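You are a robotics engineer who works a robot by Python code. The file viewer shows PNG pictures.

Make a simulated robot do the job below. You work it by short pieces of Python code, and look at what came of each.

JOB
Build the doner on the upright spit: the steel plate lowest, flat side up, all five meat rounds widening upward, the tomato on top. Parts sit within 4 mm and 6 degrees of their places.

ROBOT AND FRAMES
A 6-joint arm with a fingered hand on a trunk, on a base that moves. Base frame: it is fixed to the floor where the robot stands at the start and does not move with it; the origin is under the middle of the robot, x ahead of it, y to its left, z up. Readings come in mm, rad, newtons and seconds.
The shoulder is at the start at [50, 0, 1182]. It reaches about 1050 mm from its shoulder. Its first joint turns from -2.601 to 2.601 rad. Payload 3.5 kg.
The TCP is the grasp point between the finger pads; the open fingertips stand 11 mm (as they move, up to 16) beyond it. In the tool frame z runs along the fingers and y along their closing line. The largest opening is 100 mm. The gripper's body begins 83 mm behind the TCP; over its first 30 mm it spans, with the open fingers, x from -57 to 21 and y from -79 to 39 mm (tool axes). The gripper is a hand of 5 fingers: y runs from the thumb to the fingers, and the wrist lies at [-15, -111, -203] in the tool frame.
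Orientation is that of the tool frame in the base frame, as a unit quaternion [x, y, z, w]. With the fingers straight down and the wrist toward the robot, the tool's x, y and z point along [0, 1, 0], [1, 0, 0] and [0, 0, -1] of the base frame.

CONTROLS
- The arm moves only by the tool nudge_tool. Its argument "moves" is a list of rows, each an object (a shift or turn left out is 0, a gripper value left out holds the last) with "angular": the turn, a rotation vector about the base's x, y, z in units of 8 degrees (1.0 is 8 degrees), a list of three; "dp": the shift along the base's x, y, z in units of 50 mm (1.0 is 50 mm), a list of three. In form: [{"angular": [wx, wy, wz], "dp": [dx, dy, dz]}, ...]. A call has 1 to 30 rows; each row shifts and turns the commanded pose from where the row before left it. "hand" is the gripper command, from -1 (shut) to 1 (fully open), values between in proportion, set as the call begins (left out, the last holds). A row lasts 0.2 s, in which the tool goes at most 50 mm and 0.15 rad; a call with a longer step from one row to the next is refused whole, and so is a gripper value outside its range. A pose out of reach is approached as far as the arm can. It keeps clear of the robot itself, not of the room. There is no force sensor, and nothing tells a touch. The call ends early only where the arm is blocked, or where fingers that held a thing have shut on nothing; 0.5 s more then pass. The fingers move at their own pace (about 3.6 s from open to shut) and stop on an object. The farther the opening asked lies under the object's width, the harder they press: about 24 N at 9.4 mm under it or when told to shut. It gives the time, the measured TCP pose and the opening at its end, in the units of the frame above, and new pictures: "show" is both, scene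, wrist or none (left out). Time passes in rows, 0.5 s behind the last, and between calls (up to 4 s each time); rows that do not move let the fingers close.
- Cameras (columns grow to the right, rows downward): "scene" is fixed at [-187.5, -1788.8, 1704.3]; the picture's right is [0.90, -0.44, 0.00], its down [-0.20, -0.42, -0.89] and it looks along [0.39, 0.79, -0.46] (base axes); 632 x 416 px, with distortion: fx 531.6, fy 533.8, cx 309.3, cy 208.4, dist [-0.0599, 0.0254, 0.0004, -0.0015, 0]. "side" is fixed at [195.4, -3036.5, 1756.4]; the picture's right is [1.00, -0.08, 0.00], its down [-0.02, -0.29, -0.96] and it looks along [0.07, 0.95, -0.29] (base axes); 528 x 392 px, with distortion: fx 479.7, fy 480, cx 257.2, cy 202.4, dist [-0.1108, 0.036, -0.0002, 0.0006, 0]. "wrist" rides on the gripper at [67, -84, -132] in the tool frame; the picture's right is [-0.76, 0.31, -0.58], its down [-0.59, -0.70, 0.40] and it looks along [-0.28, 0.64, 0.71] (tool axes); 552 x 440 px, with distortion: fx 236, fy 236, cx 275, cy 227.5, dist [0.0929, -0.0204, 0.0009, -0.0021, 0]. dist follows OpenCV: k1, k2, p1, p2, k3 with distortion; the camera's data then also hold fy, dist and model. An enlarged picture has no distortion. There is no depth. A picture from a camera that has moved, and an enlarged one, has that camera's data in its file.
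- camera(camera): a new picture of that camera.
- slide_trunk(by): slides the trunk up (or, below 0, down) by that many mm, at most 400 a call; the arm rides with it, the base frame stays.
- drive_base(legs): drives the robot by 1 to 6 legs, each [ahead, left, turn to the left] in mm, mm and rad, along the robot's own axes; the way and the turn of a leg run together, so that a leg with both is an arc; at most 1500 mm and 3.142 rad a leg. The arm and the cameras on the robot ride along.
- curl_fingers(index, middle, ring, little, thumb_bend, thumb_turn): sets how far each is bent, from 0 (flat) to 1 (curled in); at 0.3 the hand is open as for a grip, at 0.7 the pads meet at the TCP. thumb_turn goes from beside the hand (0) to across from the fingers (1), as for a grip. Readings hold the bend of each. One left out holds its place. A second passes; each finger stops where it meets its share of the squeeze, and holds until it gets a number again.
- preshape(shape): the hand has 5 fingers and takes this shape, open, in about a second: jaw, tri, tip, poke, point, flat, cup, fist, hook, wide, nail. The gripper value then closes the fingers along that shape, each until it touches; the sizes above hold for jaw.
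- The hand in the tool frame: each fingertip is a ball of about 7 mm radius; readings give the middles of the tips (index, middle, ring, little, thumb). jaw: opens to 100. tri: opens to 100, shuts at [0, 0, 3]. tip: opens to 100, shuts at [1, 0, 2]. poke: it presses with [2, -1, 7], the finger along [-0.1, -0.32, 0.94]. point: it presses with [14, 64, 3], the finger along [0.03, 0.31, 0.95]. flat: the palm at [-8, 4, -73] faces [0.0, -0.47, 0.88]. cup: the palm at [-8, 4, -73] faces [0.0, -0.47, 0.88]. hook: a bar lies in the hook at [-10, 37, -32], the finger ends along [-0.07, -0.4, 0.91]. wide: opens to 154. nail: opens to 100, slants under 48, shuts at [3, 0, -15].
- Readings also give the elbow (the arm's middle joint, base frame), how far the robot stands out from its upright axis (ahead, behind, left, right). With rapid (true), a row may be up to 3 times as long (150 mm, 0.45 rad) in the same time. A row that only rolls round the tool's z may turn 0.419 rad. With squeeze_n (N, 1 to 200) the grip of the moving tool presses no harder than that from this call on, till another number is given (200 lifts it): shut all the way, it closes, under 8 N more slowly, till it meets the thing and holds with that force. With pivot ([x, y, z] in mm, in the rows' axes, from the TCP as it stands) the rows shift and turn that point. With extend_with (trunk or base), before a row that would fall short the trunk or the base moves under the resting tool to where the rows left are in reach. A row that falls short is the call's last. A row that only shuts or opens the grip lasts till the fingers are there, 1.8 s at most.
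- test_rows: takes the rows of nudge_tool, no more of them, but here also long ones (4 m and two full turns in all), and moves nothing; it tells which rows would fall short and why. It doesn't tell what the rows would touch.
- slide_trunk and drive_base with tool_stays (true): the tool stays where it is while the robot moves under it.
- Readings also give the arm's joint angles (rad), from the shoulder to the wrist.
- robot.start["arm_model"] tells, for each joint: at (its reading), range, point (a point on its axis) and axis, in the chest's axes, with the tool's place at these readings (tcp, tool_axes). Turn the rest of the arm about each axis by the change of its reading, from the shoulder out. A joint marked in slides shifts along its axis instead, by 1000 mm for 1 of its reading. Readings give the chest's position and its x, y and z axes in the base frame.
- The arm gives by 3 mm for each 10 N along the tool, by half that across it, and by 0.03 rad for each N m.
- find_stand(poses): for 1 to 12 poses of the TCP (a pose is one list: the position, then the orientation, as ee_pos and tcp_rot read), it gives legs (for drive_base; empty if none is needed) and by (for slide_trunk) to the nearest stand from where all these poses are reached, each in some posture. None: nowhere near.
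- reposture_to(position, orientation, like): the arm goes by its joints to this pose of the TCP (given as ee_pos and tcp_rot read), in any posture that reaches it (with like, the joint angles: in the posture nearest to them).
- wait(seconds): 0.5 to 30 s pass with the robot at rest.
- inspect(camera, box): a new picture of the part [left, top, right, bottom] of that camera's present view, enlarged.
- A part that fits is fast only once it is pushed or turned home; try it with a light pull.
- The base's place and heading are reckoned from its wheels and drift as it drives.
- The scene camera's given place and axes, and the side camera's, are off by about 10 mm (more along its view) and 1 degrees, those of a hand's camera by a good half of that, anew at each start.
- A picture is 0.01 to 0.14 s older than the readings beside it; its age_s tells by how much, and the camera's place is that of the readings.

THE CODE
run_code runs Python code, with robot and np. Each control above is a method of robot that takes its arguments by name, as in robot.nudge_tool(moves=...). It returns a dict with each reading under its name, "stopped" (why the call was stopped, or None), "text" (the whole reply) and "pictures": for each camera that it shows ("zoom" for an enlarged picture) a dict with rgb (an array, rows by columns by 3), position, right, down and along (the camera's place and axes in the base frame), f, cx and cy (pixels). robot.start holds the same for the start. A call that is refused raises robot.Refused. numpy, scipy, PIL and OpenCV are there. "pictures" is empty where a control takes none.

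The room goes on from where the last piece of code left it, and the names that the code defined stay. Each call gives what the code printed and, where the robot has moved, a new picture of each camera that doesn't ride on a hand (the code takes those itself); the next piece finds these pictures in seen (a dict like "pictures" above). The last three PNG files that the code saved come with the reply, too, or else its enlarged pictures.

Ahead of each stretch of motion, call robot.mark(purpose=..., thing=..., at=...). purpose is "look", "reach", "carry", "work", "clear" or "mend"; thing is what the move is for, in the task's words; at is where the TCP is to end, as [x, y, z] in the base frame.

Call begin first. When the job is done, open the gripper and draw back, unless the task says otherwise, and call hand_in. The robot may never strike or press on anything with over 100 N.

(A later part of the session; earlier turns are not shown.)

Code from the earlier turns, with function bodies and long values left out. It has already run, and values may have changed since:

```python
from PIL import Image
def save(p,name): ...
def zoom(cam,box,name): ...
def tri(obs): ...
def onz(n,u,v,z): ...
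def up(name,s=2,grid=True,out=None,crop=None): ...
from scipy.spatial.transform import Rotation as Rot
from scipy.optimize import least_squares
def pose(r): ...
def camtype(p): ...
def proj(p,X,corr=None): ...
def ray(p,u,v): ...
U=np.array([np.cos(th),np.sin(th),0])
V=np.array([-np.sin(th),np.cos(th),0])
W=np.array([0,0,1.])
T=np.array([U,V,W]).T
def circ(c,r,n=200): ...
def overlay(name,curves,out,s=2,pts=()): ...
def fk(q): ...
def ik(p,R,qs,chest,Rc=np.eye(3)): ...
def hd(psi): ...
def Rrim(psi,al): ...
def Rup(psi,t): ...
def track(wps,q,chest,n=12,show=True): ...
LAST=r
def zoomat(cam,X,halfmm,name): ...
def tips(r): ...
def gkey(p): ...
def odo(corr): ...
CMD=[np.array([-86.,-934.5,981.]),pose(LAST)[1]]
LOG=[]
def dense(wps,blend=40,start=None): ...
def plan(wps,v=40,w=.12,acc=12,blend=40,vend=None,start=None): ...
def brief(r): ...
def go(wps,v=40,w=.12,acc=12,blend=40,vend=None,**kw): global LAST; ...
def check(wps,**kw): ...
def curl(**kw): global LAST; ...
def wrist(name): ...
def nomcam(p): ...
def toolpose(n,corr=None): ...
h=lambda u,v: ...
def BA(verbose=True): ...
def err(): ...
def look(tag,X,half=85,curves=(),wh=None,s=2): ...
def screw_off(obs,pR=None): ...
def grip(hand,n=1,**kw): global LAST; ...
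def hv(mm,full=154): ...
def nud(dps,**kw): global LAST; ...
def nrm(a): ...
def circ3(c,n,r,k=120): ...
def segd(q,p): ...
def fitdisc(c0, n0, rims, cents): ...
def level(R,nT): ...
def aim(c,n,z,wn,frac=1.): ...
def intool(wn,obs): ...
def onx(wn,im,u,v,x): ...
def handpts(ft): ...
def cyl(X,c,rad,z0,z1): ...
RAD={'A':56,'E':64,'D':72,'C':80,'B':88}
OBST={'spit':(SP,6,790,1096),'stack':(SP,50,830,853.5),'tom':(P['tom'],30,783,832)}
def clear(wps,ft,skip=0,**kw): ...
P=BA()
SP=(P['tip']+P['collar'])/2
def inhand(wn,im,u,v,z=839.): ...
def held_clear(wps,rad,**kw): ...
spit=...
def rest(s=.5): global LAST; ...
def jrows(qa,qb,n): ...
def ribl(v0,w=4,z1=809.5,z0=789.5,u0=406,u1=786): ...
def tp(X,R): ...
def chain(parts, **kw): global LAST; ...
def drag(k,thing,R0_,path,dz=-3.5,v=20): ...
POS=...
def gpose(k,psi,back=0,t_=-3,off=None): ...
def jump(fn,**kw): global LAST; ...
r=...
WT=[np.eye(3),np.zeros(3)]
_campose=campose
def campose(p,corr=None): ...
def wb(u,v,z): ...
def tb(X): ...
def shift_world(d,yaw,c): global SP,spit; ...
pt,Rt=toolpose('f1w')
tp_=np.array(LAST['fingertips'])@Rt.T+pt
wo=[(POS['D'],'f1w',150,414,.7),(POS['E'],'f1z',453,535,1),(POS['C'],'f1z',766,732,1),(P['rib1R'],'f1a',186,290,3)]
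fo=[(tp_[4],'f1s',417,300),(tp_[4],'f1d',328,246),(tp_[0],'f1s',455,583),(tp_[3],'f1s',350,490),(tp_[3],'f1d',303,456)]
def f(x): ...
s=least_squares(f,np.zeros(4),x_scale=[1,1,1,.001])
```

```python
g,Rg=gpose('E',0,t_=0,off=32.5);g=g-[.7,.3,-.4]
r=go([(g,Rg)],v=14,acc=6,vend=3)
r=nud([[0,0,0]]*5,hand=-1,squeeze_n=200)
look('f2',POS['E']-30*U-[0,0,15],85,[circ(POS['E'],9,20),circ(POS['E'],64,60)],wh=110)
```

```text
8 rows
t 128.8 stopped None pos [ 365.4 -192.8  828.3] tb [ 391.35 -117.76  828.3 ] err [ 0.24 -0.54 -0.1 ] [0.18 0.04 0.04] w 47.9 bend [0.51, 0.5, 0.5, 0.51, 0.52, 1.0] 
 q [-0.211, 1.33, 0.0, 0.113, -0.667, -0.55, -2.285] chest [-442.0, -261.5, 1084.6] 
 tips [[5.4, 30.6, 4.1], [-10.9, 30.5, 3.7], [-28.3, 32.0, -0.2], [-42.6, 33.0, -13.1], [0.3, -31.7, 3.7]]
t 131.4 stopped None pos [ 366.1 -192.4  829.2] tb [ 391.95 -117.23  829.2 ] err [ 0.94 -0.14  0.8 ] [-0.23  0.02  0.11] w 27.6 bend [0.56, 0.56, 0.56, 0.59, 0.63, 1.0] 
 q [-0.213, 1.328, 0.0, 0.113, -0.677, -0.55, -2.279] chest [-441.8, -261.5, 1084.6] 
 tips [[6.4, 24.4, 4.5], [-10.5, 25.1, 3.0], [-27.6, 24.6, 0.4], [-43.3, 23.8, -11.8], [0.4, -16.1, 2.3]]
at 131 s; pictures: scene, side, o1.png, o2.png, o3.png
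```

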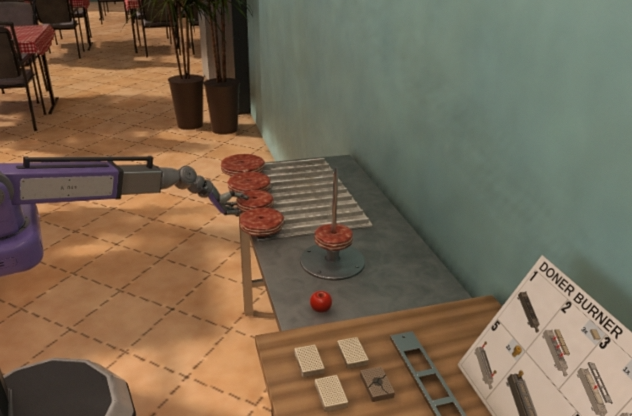

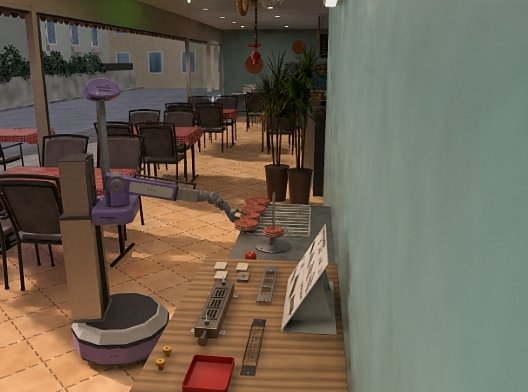

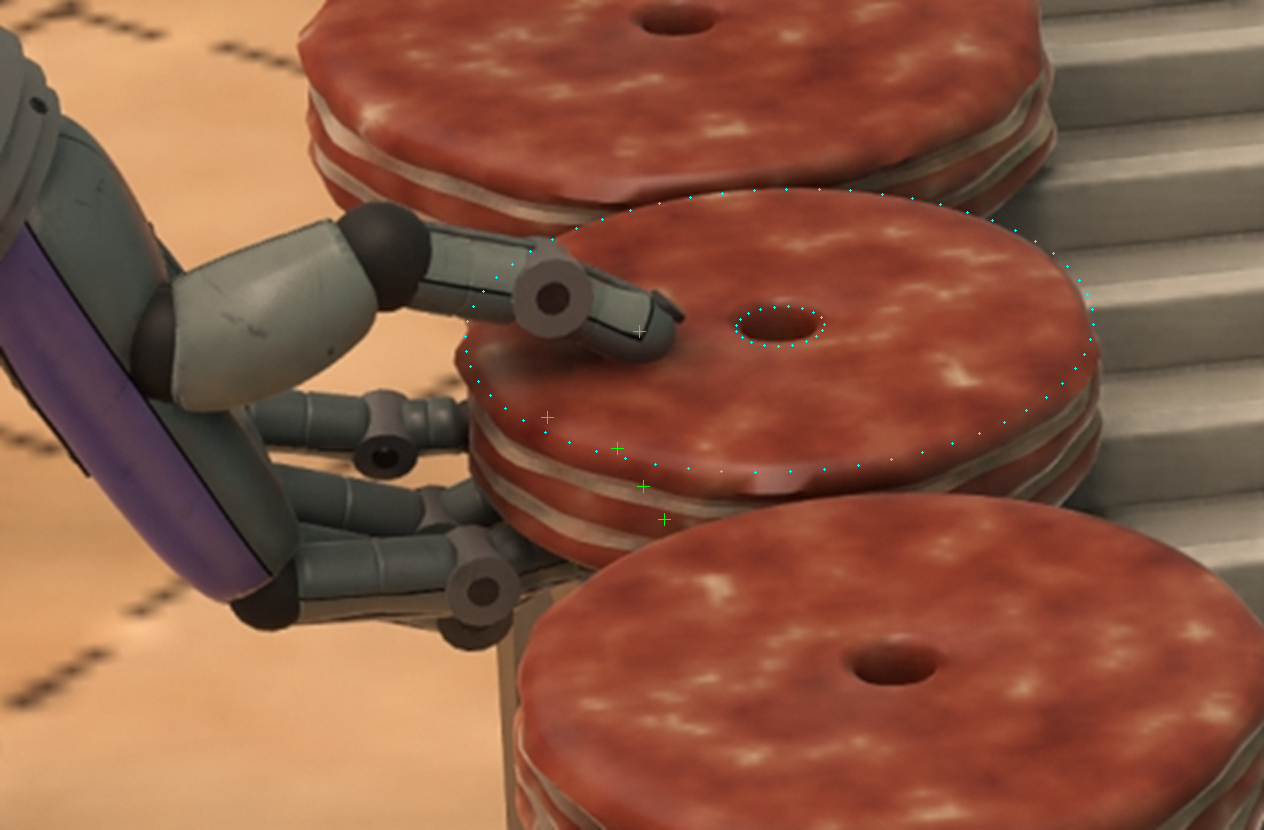

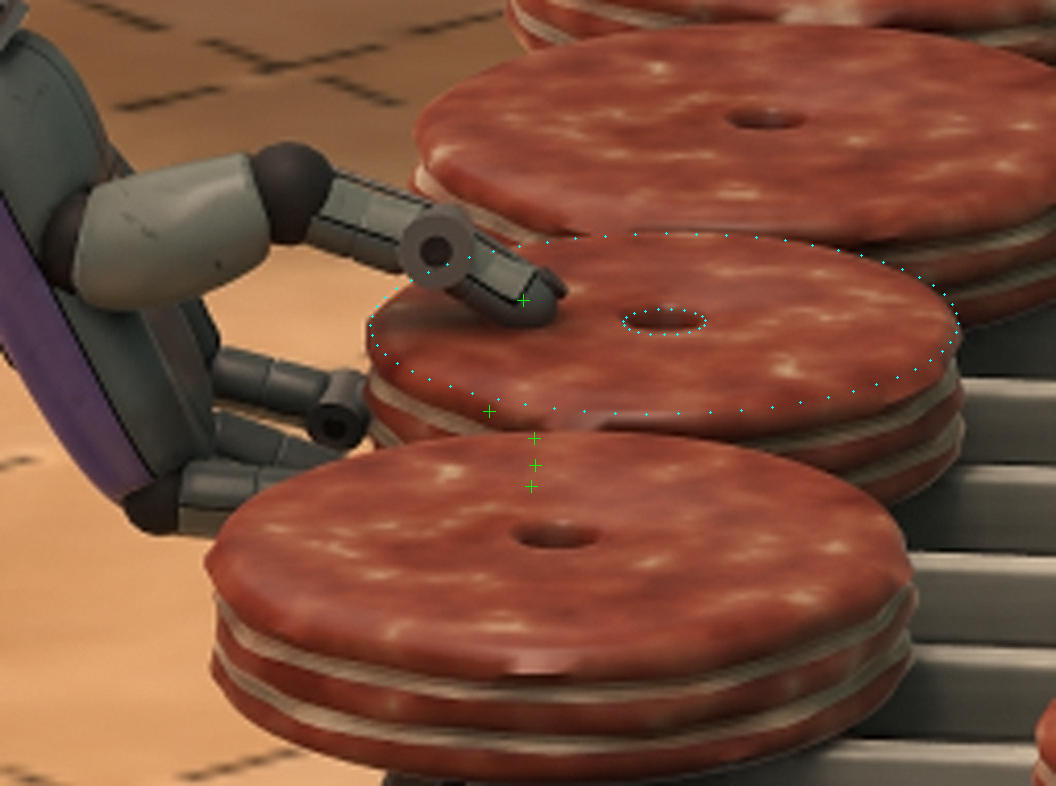

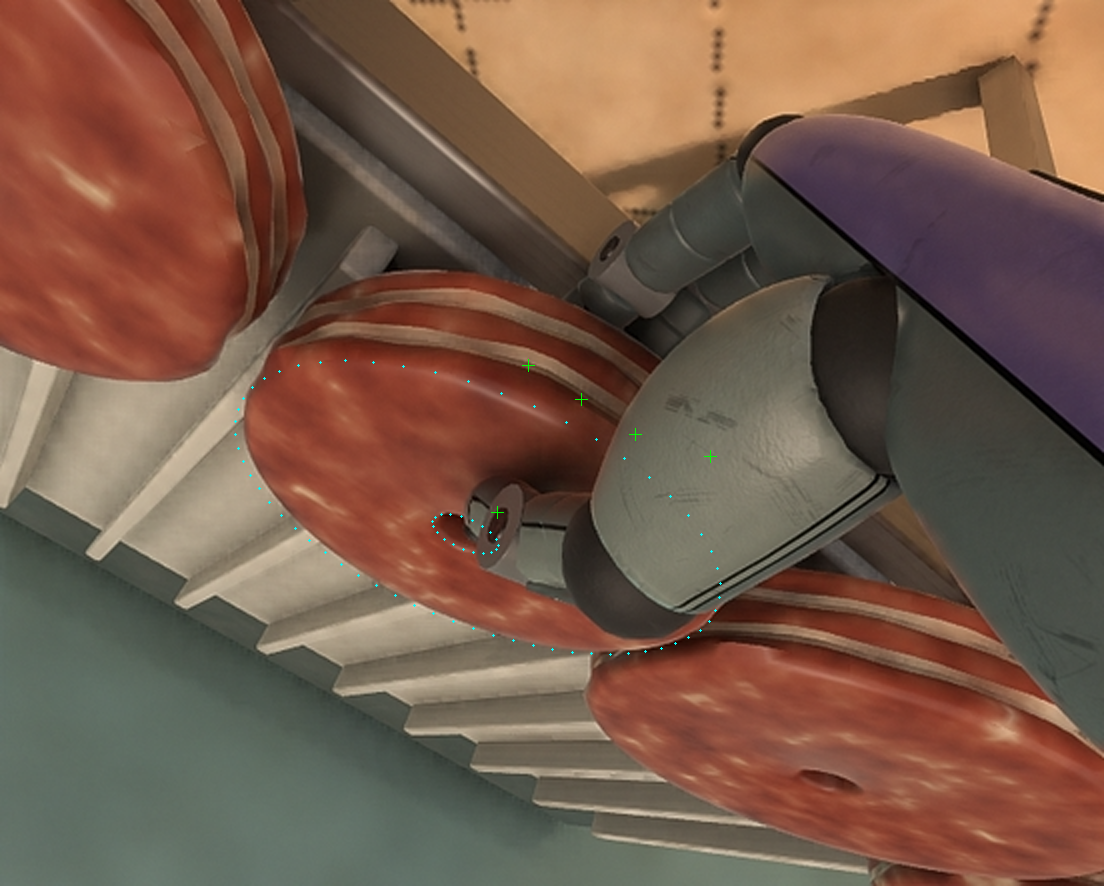

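```python
p,R=toolpose('f2w');cT=R.T@(POS['E']-p);nT=R.T@W;print(cT,nT)
robot.mark(purpose='carry',thing='second meat round',at=(SP-32*hd(-25)+[0,0,920]).tolist())
r=go([(CMD[0]+[0,0,45],None)],v=14,acc=4)
def heldlook(tag,rad,half=85,wh=110,s=2,extra=(),dz=15):
    p,R=pose(LAST);c=p+R@cT;n=R@nT
    look(tag,c-15*R[:,2]-[0,0,dz],half,[circ3(c,n,9,20),circ3(c,n,rad,60),circ3(c-30*n,n,rad,60)]+list(extra),wh=wh,s=s);return c,n
c,n=heldlook('f3',64)
```

```text
[ -7.48 -10.65  31.99] [ 0. -1. -0.]
7 rows
t 133.2 stopped None pos [ 365.7 -192.6  873.3] tb [ 391.6  -117.51  873.3 ] err [ 0.54 -0.34 -0.1 ] [0.21 0.38 0.16] w 26.7 bend [0.55, 0.56, 0.57, 0.6, 0.63, 1.0] 
 q [-0.213, 1.405, 0.0, 0.105, -0.595, -0.614, -2.37] chest [-442.0, -261.8, 1083.9] 
 tips [[5.8, 25.5, 3.9], [-10.5, 25.1, 3.0], [-28.0, 24.6, 0.2], [-41.5, 23.3, -12.4], [1.7, -16.3, 2.2]]
at 133 s; pictures: scene, side, o1.png, o2.png, o3.png
```

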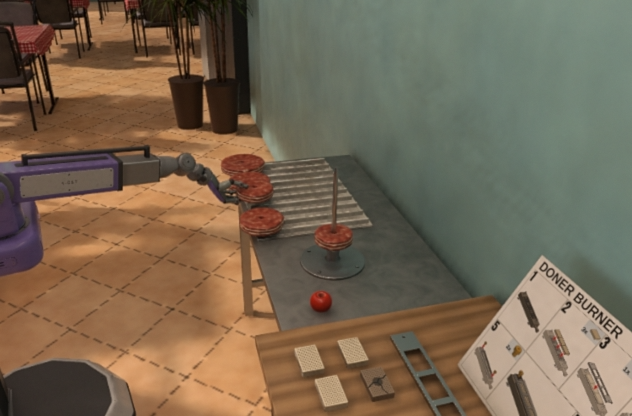

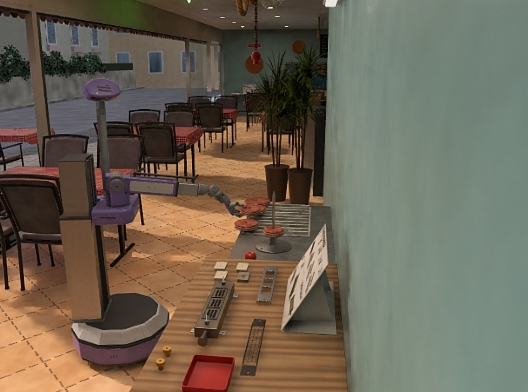

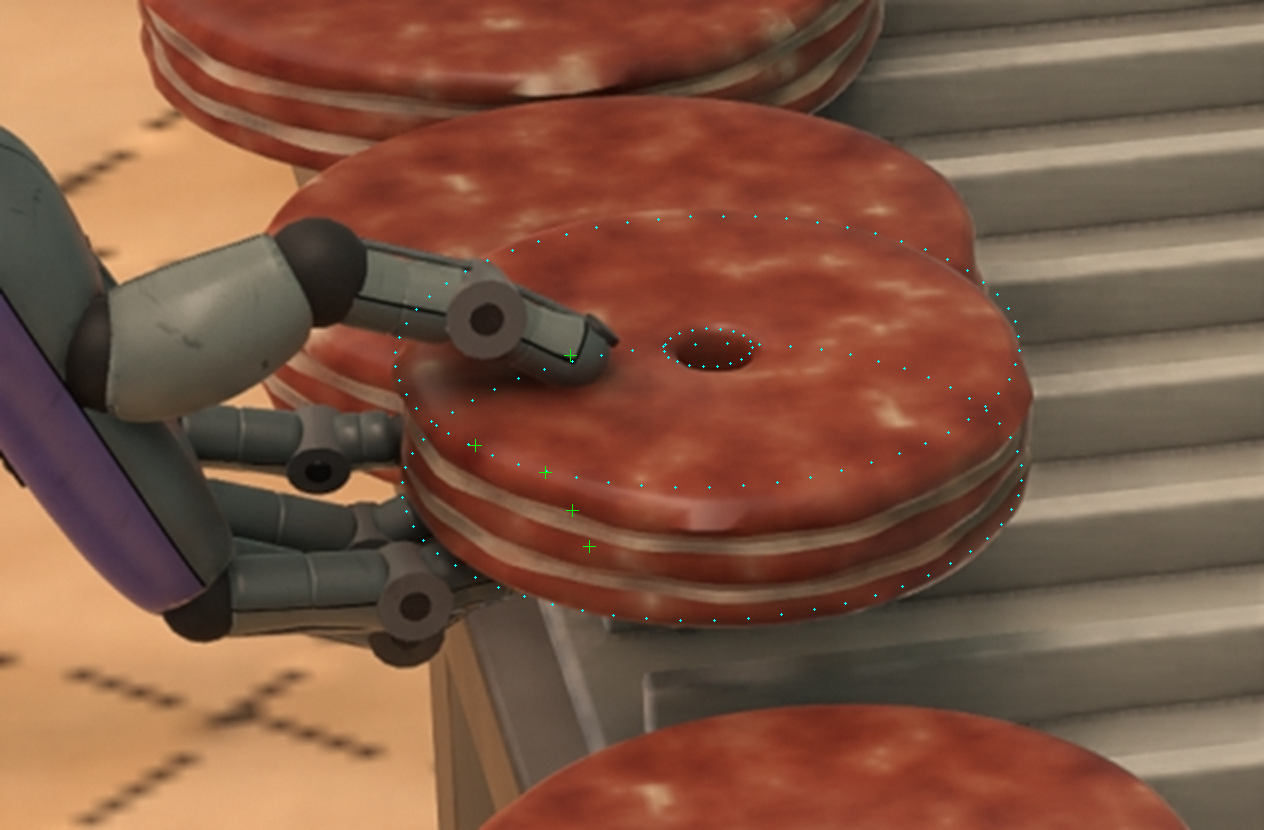

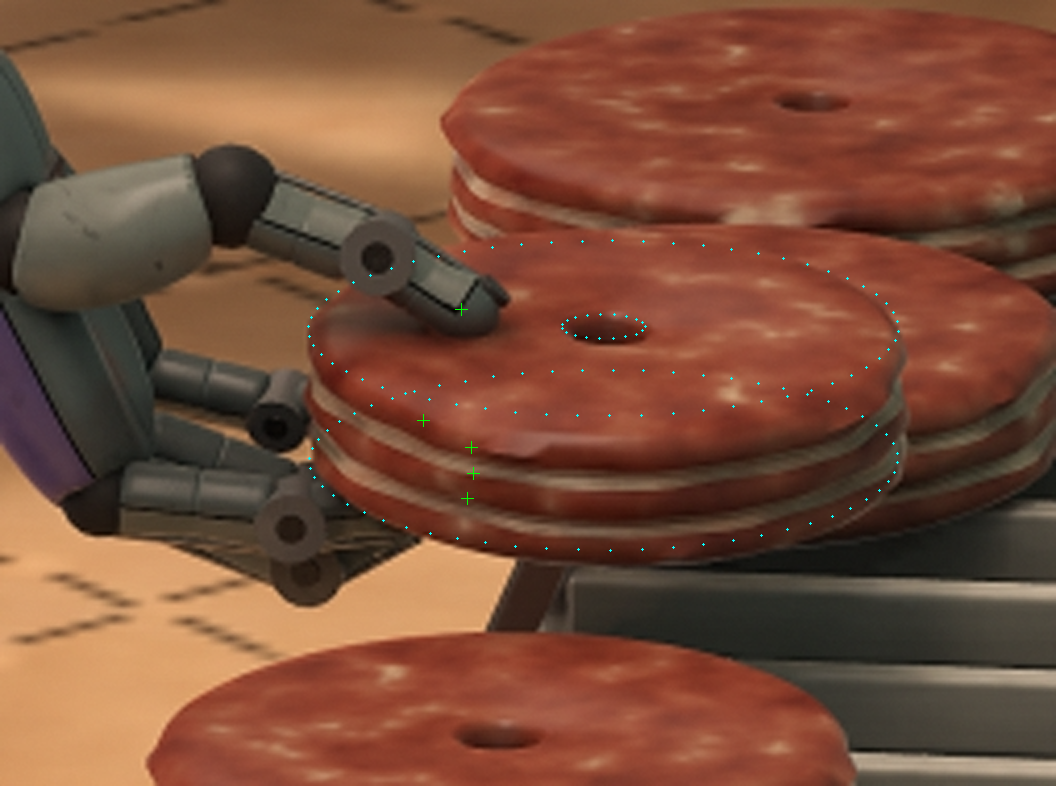

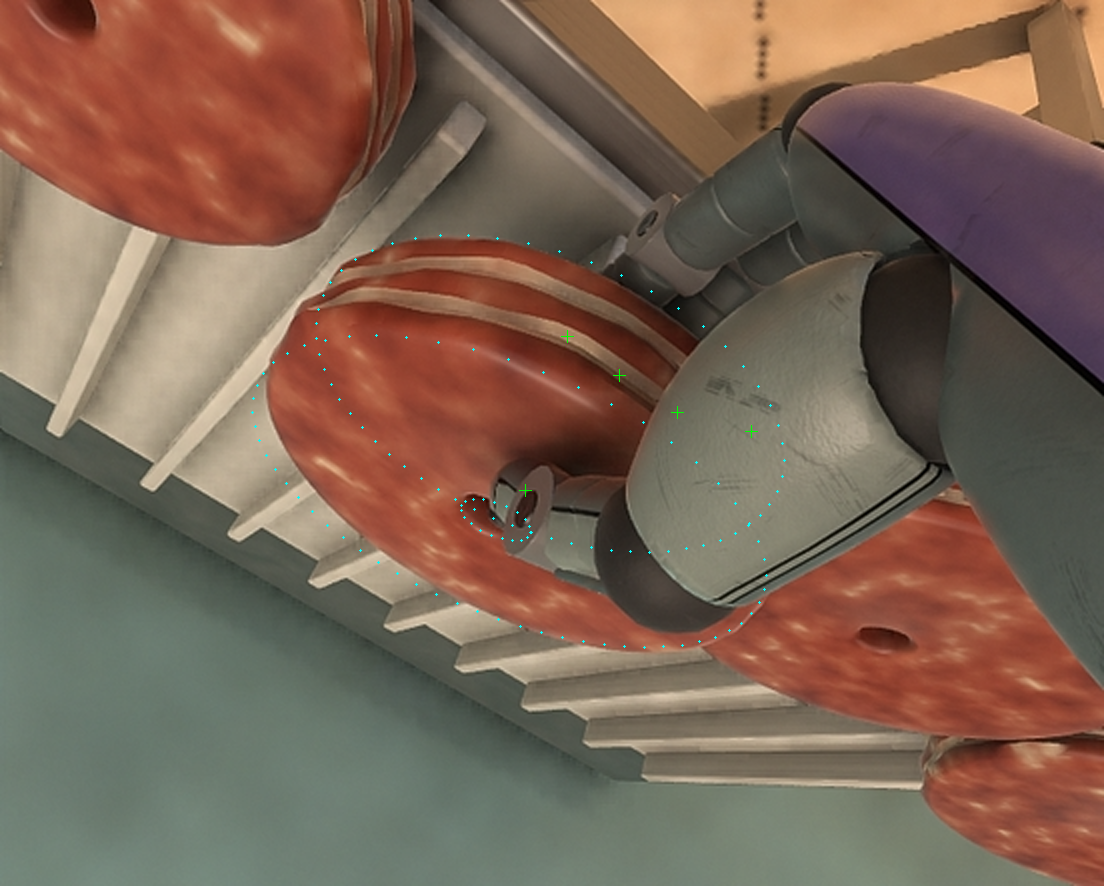

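```python
def setobst(stack_r,stack_top,left):
    OBST.clear();OBST.update({'spit':(SP,7,790,1096),'stack':(SP,stack_r,830,stack_top),'tom':(P['tom'],30,783,832)});OBST.update({k:(POS[k],RAD[k],807.5,839.5) for k in left})
setobst(56,885,'DCB')
def to_top(tag,rad,psi=-25,pitch=1.):
    R1=Rot.from_rotvec(np.radians(pitch)*hd(psi-90)).as_matrix()@level(Rup(psi,0),nT)
    top=SP+[0,0,1139]-R1@cT-[.6,-.3,0]
    d=top-CMD[0];d[2]=0;d/=np.linalg.norm(d)
    wps=[(CMD[0]+[0,0,60]+5*d,None),(top-(rad+45)*d+[0,0,22],R1),(top,R1)]
    rows=check(wps,v=34,acc=7,vend=5);clear(wps,LAST['fingertips']);held_clear(wps,rad);t=robot.test_rows(moves=rows)['text'];print(t[:200])
    if t.startswith('every'):
        go(wps,v=34,acc=7,vend=5)
        c,n=heldlook(tag,rad,half=rad+12,extra=[spit],dz=25);print(c-SP,n)
cT=cT+[0,.5,1.]
to_top('f4',64)
```

```text
21 rows; q min [-0.218, 1.4, 0.097, -0.61, -1.001, -2.65] max [0.248, 1.814, 0.259, -0.4, -0.608, -2.356] end [0.248, 1.779, 0.259, -0.4, -0.917, -2.65] dq [0.04 0.04 0.02 0.03 0.04 0.04]
clear {'spit': (16.9, 0.99), 'D': (55.3, 0.0), 'C': (40.7, 0.0)}
bottom over tip 13.5
every row is in reach
fingertips at the last pose, as now bent (base frame): [[465.0, -580.0, 1103.0], [474.0, -566.0, 1104.0], [482.0, -550.0, 1105.0], [481.0, -532.0, 1106.0], [465.0, -575.0, 1145.0
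21 rows
t 138.4 stopped None pos [ 465.2 -572.8 1129.8] tb [ 566.01 -469.69 1129.8 ] err [ 0.25 -0.37  1.43] [0.21 0.21 0.27] w 25.7 bend [0.55, 0.56, 0.57, 0.6, 0.64, 1.0] 
 q [0.253, 1.784, 0.0, 0.26, -0.391, -0.925, -2.66] chest [-442.5, -262.7, 1083.8] 
 tips [[5.4, 25.2, 3.8], [-10.5, 25.1, 3.0], [-26.8, 23.5, -0.1], [-41.5, 23.3, -12.4], [0.3, -15.9, 2.9]]
[  -0.25    0.03 1140.27] [-0.01  0.01  1.  ]
at 138 s; pictures: scene, side, o1.png, o2.png, o3.png
```

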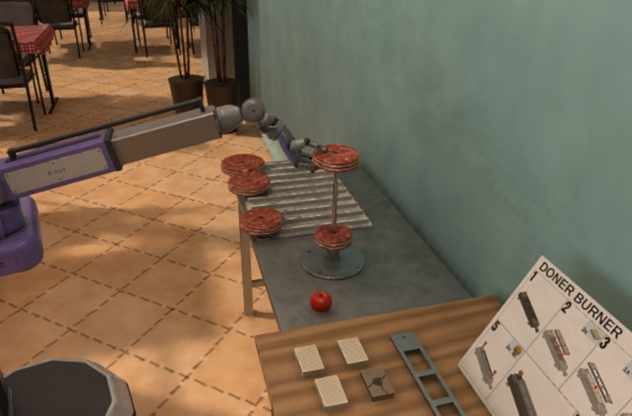

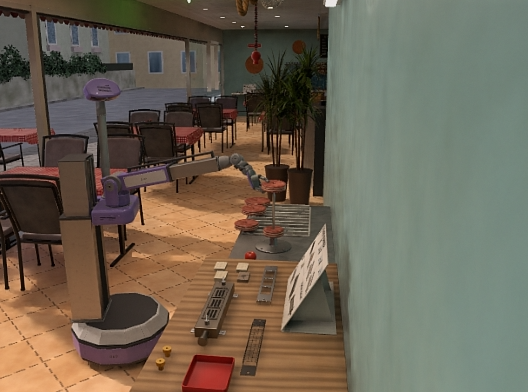

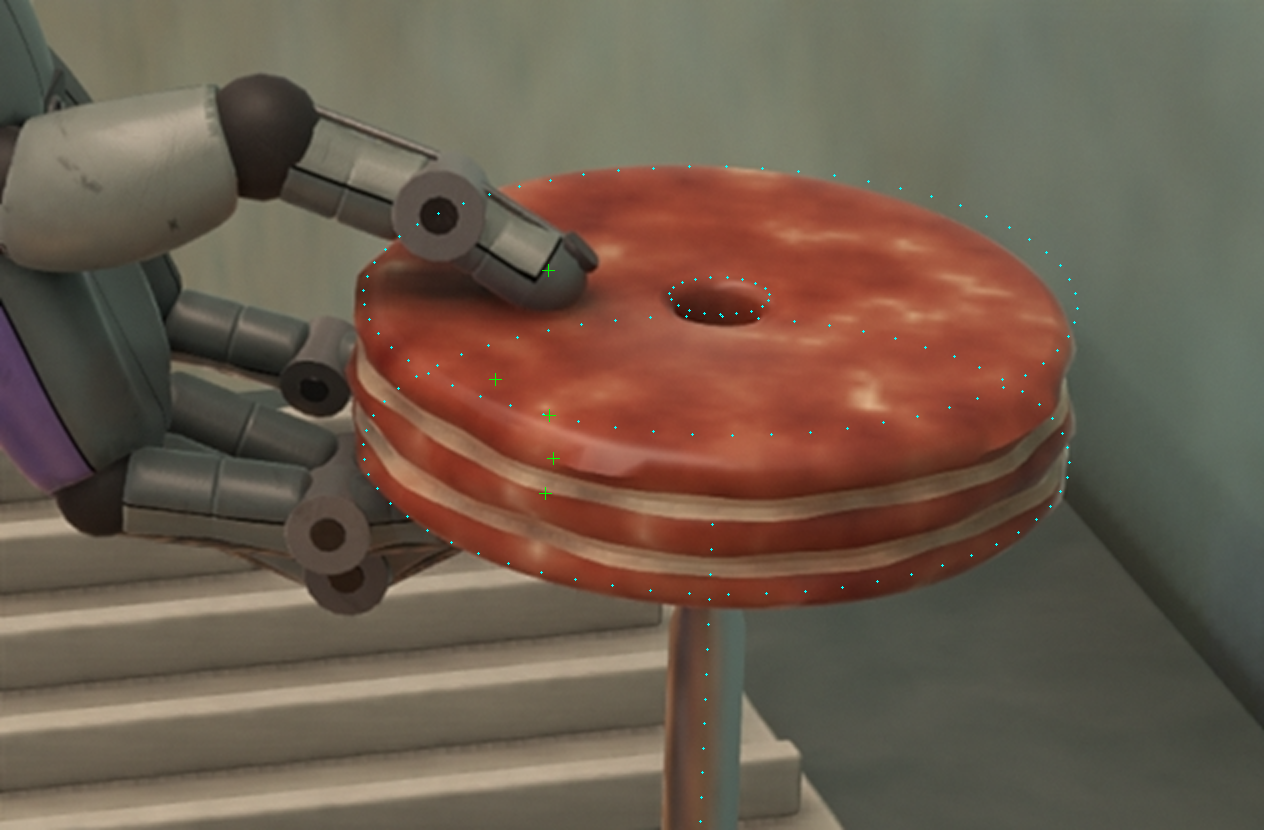

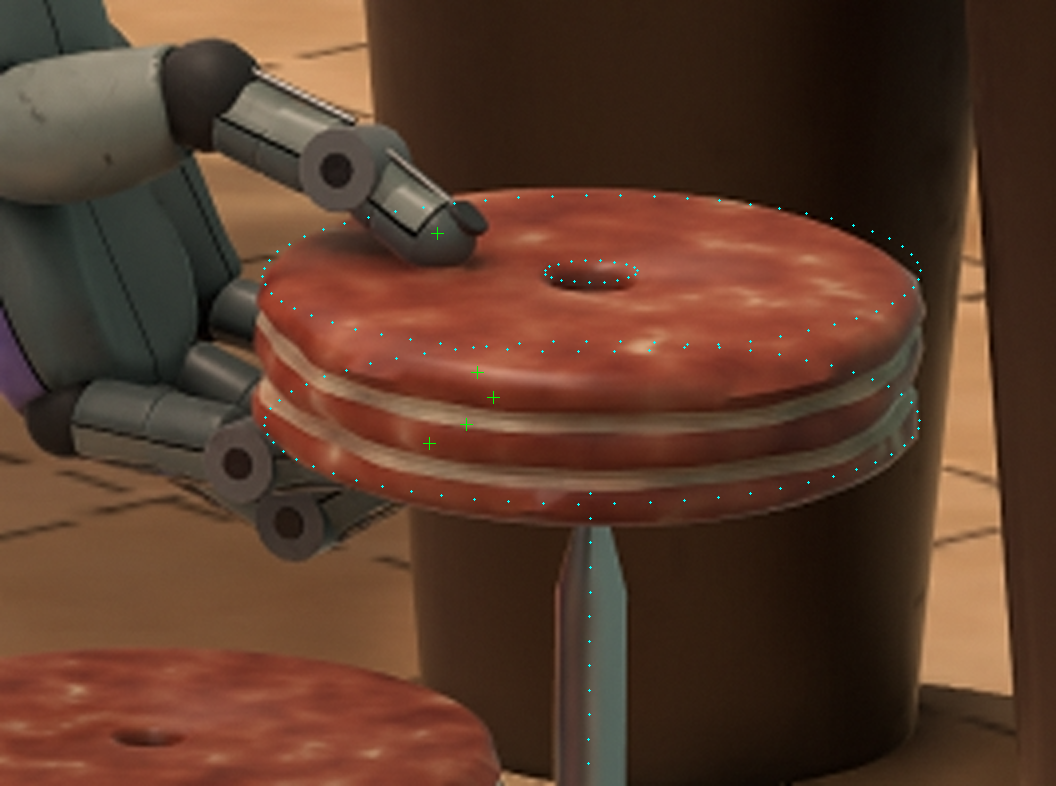

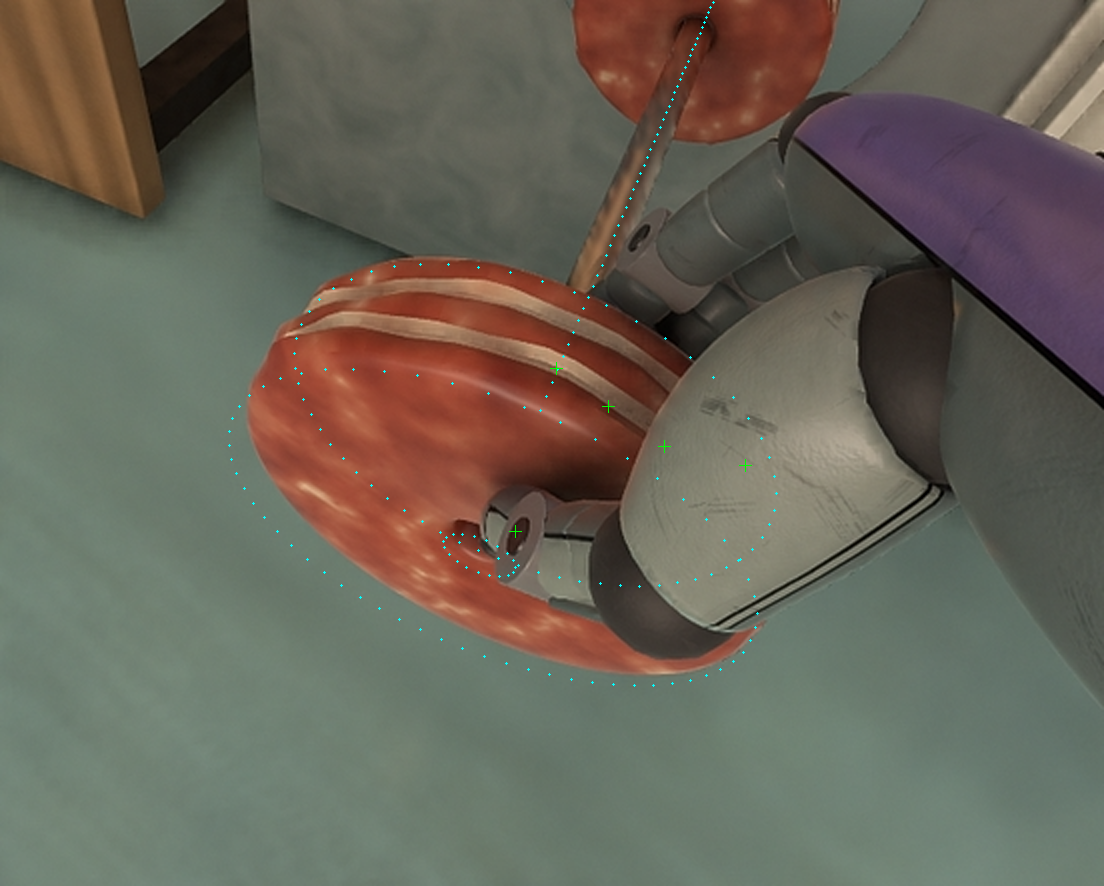

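```python
rims=[('f4s',63.5,30.5,[(450,543),(600,595),(740,607),(900,590),(1020,537)]),('f4d',63.5,30.5,[(330,475),(450,516),(590,526),(750,513),(870,477)]),
('f4s',63.5,1,[(560,175),(690,165),(850,183),(980,235)]),('f4d',63.5,1,[(520,190),(650,190),(800,213)])]
rw=[('f4z',63.5,30.5,[(330,285),(430,257),(540,275),(640,320)]),('f4z',63.5,1,[(262,462),(350,556),(480,634),(620,671)])]
ce=[('f4s',0,719,302),('f4d',0,590,276)]
c1,n1=fitdisc(c,n,rims,ce);print(c1-SP)
c2,n2=fitdisc(c,n,rims+rw,ce);print(c2-SP,c2-32*n2-SP)
def spitoff(im,u,v):
    o,d=ray(im,*h(u,v));m=np.cross(d,W);m/=np.linalg.norm(m);return ((o-SP)@m)*m
print(spitoff('f4z',586,272),spitoff('f4z',690,45))
```

```text
centre [ 492.86 -593.13 1140.78] n [0.325, 0.58, 0.747] tilt 41.7 res [ -3.6 -12.1 -13.7 -11.1  -1.7  -4.3   3.1  16.9  26.2  -7.6 -12.  -12.   -8.2   1.8  31.1  14.3  -8.1   1.7   3.2  -5.8   0.7]
[  -3.48   -6.78 1140.78]
centre [ 495.45 -585.34 1139.1 ] n [0.021, -0.048, 0.999] tilt 3.0 res [-1.4  0.2 -1.1 -2.  -1.1 -2.6  2.1  0.8 -1.1 -1.6 -2.2  0.1  1.9 -0.3 -0.4  1.5  2.8  3.7  1.5  1.2  0.7 -2.4 -2.5 -1.1 -3.2 -2.9 -1.  -1.7 -0.1]
[  -0.9     1.01 1139.1 ] [  -1.58    2.57 1107.14]
[-0.88 -3.48  0.  ] [-0.4  -1.66  0.  ]
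at 138 s; pictures: none, as the robot has not moved
```

```python
print(tri([('f4s',*h(719,302)),('f4d',*h(590,276))])[0]-SP)
print(spitoff('f4s',705,700),spitoff('f4d',591,680))
print(tri([('f4s',*h(438,215)),('f4d',*h(335,171))])[0], intool('f4w',[('f4s',438,215),('f4d',335,171)]),intool('f3w',[('f3s',487,319),('f3d',377,257)]))
print(intool('f4w',[('f4s',327,535),('f4d',238,463)]),intool('f3w',[('f3s',415,605),('f3d',291,527)]))
```

```text
[  -0.45   -0.45 1139.3 ]
[ 0.06 -0.03  0.  ] [ 0.41 -0.05  0.  ]
[ 447.8 -568.7 1157.3] [  6.6 -29.4 -16.1] [  8.3 -28.  -16.1]
[ 14.1  30.5 -34.3] [ 14.5  32.1 -34.2]
at 138 s; pictures: none, as the robot has not moved
```

```python
c=SP+[-.6,.5,1139.2];n=n2
p,R=toolpose('f4w');cT=R.T@(c-p);nT=R.T@n
a,Ra=aim(c,n,1131,'f4w',1.1)
r=go([(a,Ra),(a-[0,0,60],Ra)],v=12,w=.05,acc=5,blend=6)
c,n=heldlook('f5',64,half=76,extra=[spit],s=1)
zoomat('scene',SP+[0,0,870],50,'k3');print('A top z by hole',[ (z,(onz('k3',*proj('k3',SP+[0,0,z])[0],z)-SP)[:2]) for z in (885,)])
overlay('k3',[circ(SP+[0,0,884.5],9,20),circ(SP+[0,0,883.5],55.5,60),circ(SP+[0,0,854],55.5,60)],'o3.png')
Image.open('o1.png').save('o1.png');Image.open('o2.png').save('o2.png');Image.open('o3.png').save('o3.png')
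```

```text
9 rows
t 140.7 stopped None pos [ 466.  -574.4 1059.1] tb [ 567.12 -471.1  1059.1 ] err [ 0.18 -0.84  0.31] [0.11 0.24 0.54] w 24.7 bend [0.56, 0.56, 0.57, 0.6, 0.63, 1.0] 
 q [0.248, 1.674, 0.0, 0.244, -0.492, -0.791, -2.581] chest [-442.5, -262.7, 1083.8] 
 tips [[6.1, 24.4, 4.0], [-10.6, 24.6, 4.6], [-28.4, 23.3, 0.1], [-41.5, 23.3, -12.4], [-0.7, -17.9, 3.0]]
A top z by hole [(885, array([-0., -0.]))]
at 141 s; pictures: scene, side, o1.png, o2.png, o3.png
```

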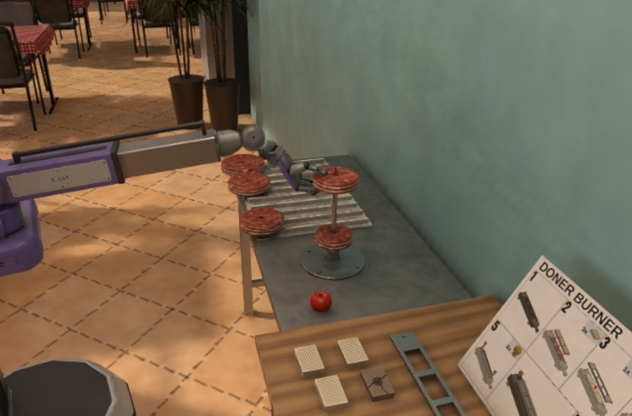

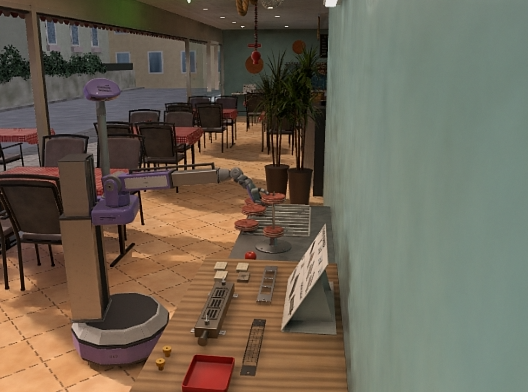

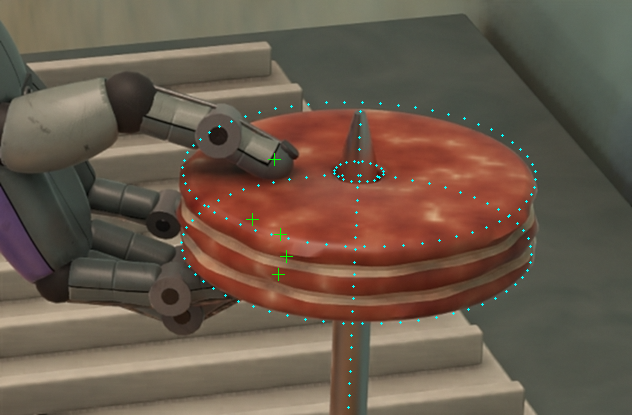

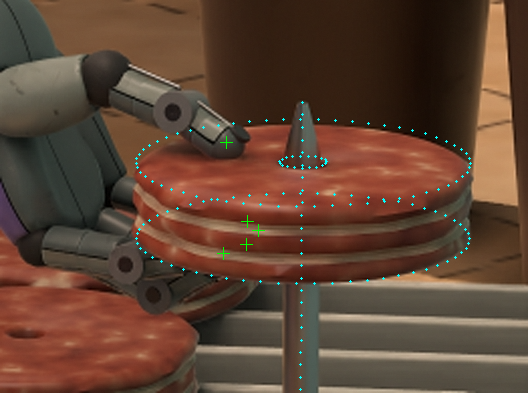

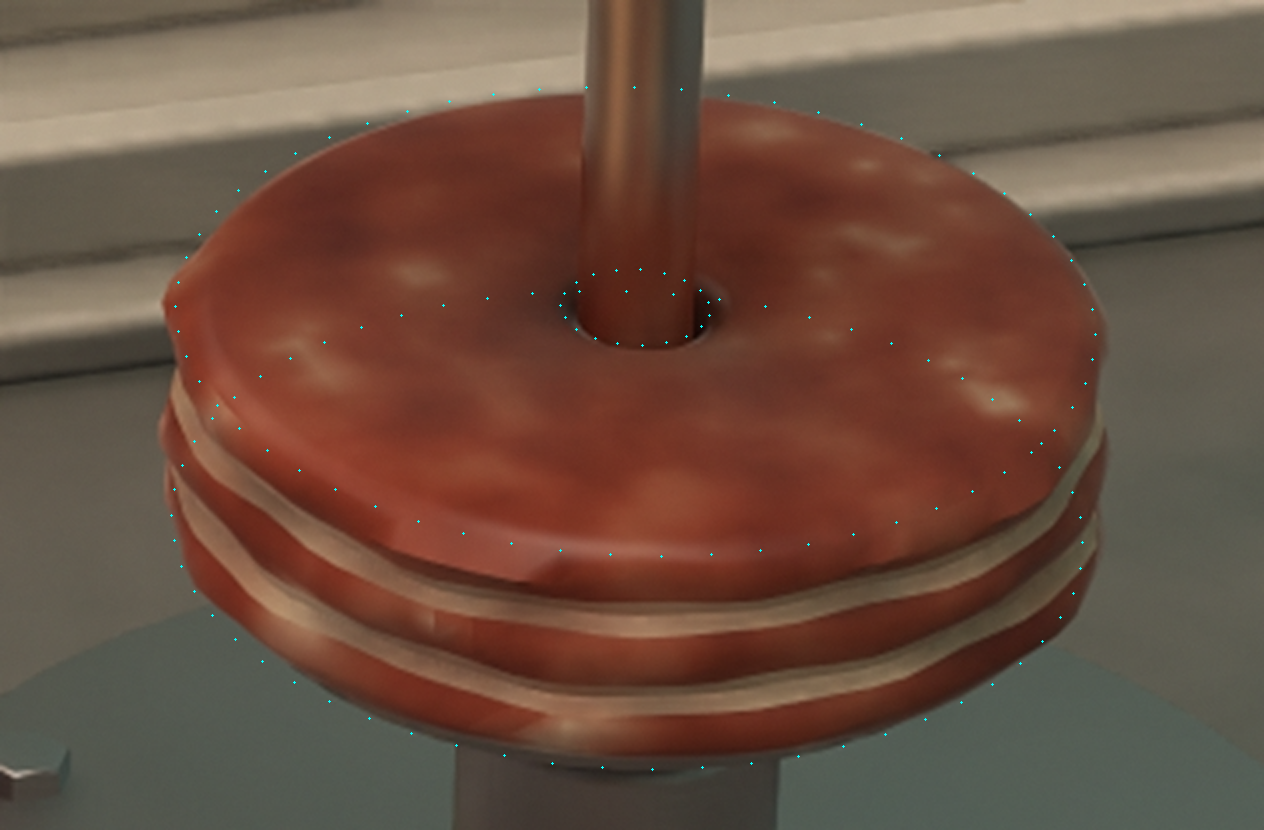

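```python
FO=[[5.4,30.6,4.1],[-10.9,30.5,3.7],[-28.3,32.0,-0.2],[-41.9,32.4,-12.1],[0.3,-31.7,3.7]]
L1=[43,46,44,34];L2=[39.3,43,40,34]
def release_path(Rl,zt,rad,psi=-25):
    R=CMD[1];f=hd(psi);m=R@np.array(FO[1]);tip=CMD[0]+m;r0=(SP-tip)@f
    d=R@np.array([0,49.6-30.5,-34.7-3.7]);sl=d[2]/(d@f)
    def at(r,z): return (np.r_[(CMD[0]-(r-r0)*f)[:2],z-m[2]-.5],R)
    z0=zt+10.5+min(Rl-r0,-(d@f)+2)*sl
    return at(r0,z0),[at(max(r0+1,Rl-40),z0),at(Rl+2,zt+10),at(Rl+10,zt+2.5),at(Rl+14,zt-5),at(rad+22,zt-6)]
def setdown(Rl,zt,rad,tag):
    a,wps=release_path(Rl,zt,rad);print('stop z',a[0][2]);clear(wps,FO,start=a,blend=4)
    go([a],v=24,acc=7,vend=3)
    heldlook(tag,rad,half=rad+14,extra=[],s=1,dz=30);return wps
wrel=setdown(56,885,64,'f6')
```

```text
stop z 942.6904732451756
clear {'spit': (12.0, 0.0), 'stack': (0.2, 0.0), 'D': (56.2, 0.91)}
11 rows
t 143.2 stopped None pos [ 465.1 -573.8  943.3] tb [ 566.11 -470.69  943.3 ] err [-0.72 -0.24  0.61] [-0.1   0.13  0.36] w 25.2 bend [0.56, 0.56, 0.57, 0.6, 0.63, 1.0] 
 q [0.248, 1.513, 0.0, 0.241, -0.586, -0.653, -2.456] chest [-442.5, -262.8, 1083.8] 
 tips [[6.1, 24.4, 4.0], [-10.6, 24.6, 4.6], [-28.4, 23.3, 0.1], [-41.5, 23.3, -12.4], [-0.7, -17.9, 3.0]]
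at 143 s; pictures: scene, side, o1.png, o2.png, o3.png
```

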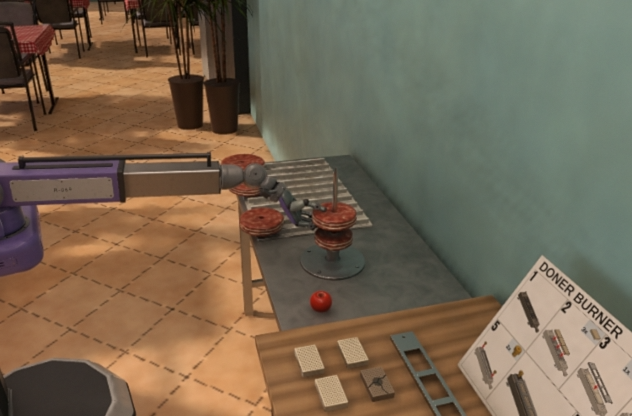

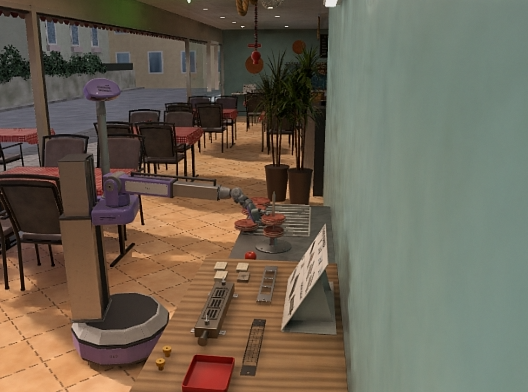

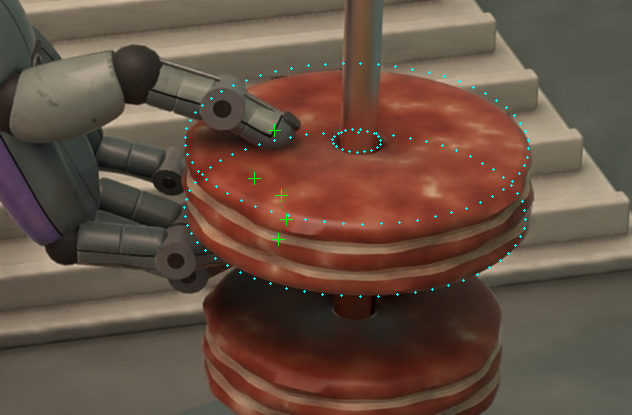

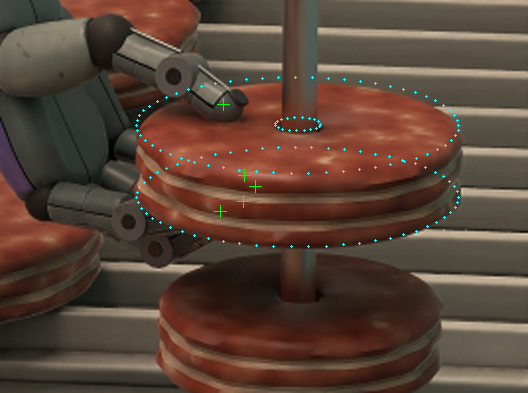

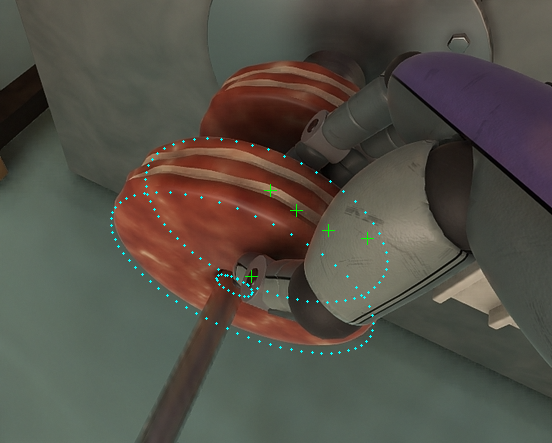

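```python
def release(wps,thing,rad,ztop,tag):
    robot.mark(purpose='clear',thing=thing,at=wps[-1][0].tolist())
    r=chain([(2,None),(wps,dict(v=9,acc=4,blend=4))],hand=hv(49,100))
    c=SP+[0,0,ztop];look(tag,c-25*hd(-25)-[0,0,20],rad+20,[circ(c,9,20),circ(c-[0,0,1],rad-.5,60)],wh=120,s=1)
release(wrel,'second meat round',64,916.5,'f7')
```

```text
13 rows
t 151.1 stopped None pos [ 418.9 -537.4  909.2] tb [ 513.5 -444.4  909.2] err [0.84 0.56 0.19] [-0.14  0.02  0.25] w 51.3 bend [0.5, 0.5, 0.5, 0.5, 0.49, 1.0] 
 q [0.211, 1.457, 0.0, 0.192, -0.672, -0.625, -2.347] chest [-443.0, -262.5, 1083.8] 
 tips [[6.4, 31.7, 4.3], [-11.2, 32.6, 4.4], [-27.1, 32.2, -0.7], [-42.4, 34.1, -13.2], [-0.4, -32.3, 2.7]]
at 151 s; pictures: scene, side, o1.png, o2.png, o3.png
```

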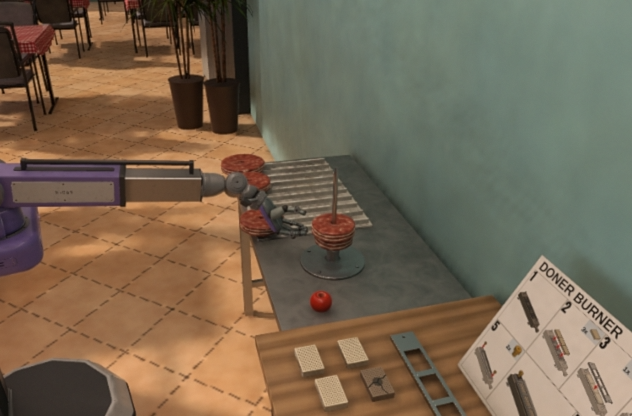

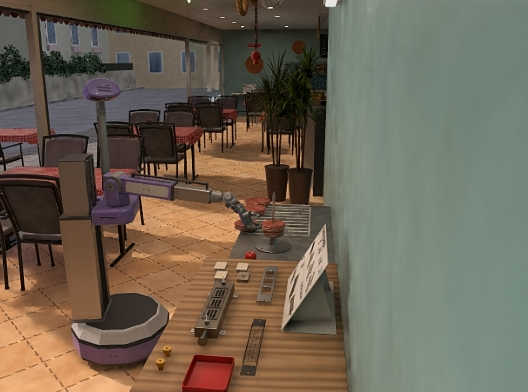

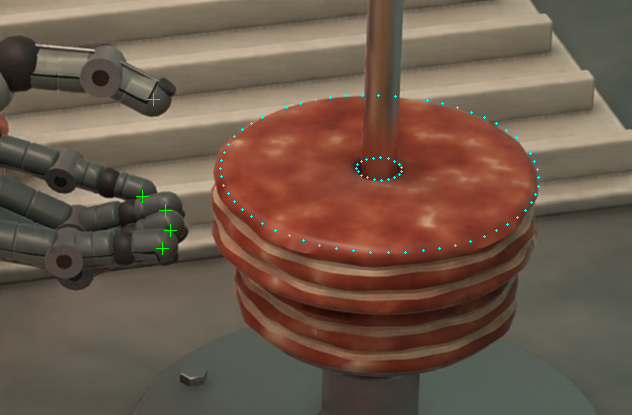

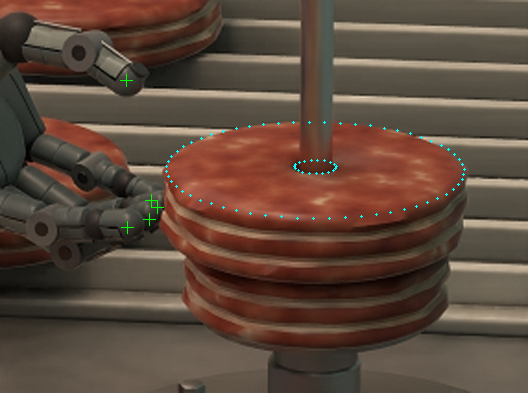

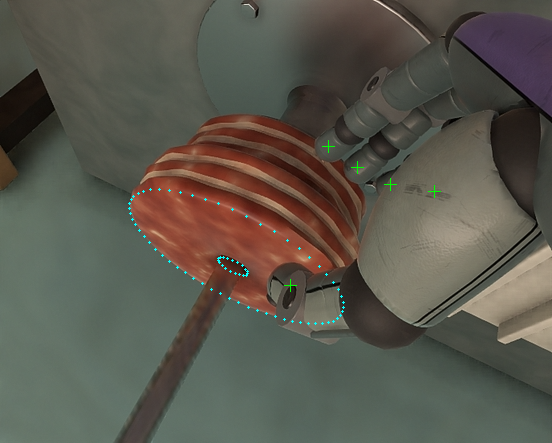

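```python
setobst(64,917,'DCB')
EG=np.array([.6,0,-.4])
def approach(k,psi,off,via):
    g,Rg=gpose(k,psi,t_=0,off=off);g=g-EG;back=RAD[k]-off+30
    return via+[(g-back*hd(psi)-25*V+[0,0,3],Rg),(g-(back-6)*hd(psi),Rg),(g,Rg)]
wD=approach('D',-3,31,[(wb(350,-385,880),Rup(-14,0))])
rows=check(wD,blend=15);clear(wD,FO,blend=15);print(robot.test_rows(moves=rows)['text'])
def tableclear(wps,ft,**kw):
    rows,pk,Rk=plan(wps,**dict(kw,v=4,w=.012));H=handpts(ft);o=[]
    for p,R in zip(pk,Rk):
        X=tb(R.apply(H[:,:3])+p);d=[]
        for u0,z1 in((381.5,781.8),(397,789.5),(407,807.5)):
            a=np.maximum(u0-X[:,0],0);b=np.maximum(X[:,2]-z1,0);c_=np.maximum(-311-X[:,1],0)*(u0>390);d.append((np.sqrt(a*a+b*b+c_*c_)-H[:,3]).min())
        o.append(d)
    o=np.array(o);print('table/base/rib clearance',o.min(0),o.argmin(0)/len(o),'first 70%',o[:int(.7*len(o))].min(0))
tableclear(wD,FO,blend=15)
for i,k in enumerate('DCB'):
    zoomat('scene',POS[k],60,'k'+k);overlay('k'+k,[circ(POS[k],9,20),circ(POS[k]-[0,0,1],RAD[k]-.5,60)],'o%d.png'%(i+1),s=1)
for i in '123': Image.open('o%s.png'%i).save('o%s.png'%i)
```

```text
13 rows; q min [-0.019, 1.279, 0.002, -0.676, -0.627, -2.567] max [0.206, 1.455, 0.192, -0.46, -0.411, -2.339] end [0.008, 1.307, 0.073, -0.478, -0.44, -2.551] dq [0.05 0.04 0.04 0.06 0.04 0.08]
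clear {'stack': (14.5, 0.0), 'D': (-0.3, 0.98)}
would fall short: row 9 (row 9: joint 3 at its end (1 is at the shoulder); short by 20.0 mm and 0.035 rad; another posture of the arm reaches the last pose; with extend_with the robot looks for a place from which the rows are in reach)
fingertips at the last pose, as now bent (base frame): [[336.0, -339.0, 797.0], [340.0, -322.0, 797.0], [341.0, -306.0, 797.0], [332.0, -288.0, 795.0], [337.0, -333.0, 861.0]]
table/base/rib clearance [2.26 1.86 6.63] [0.99 0.99 0.99] first 70% [48.51 60.4  59.36]
at 151 s; pictures: scene, side, o1.png, o2.png, o3.png
```

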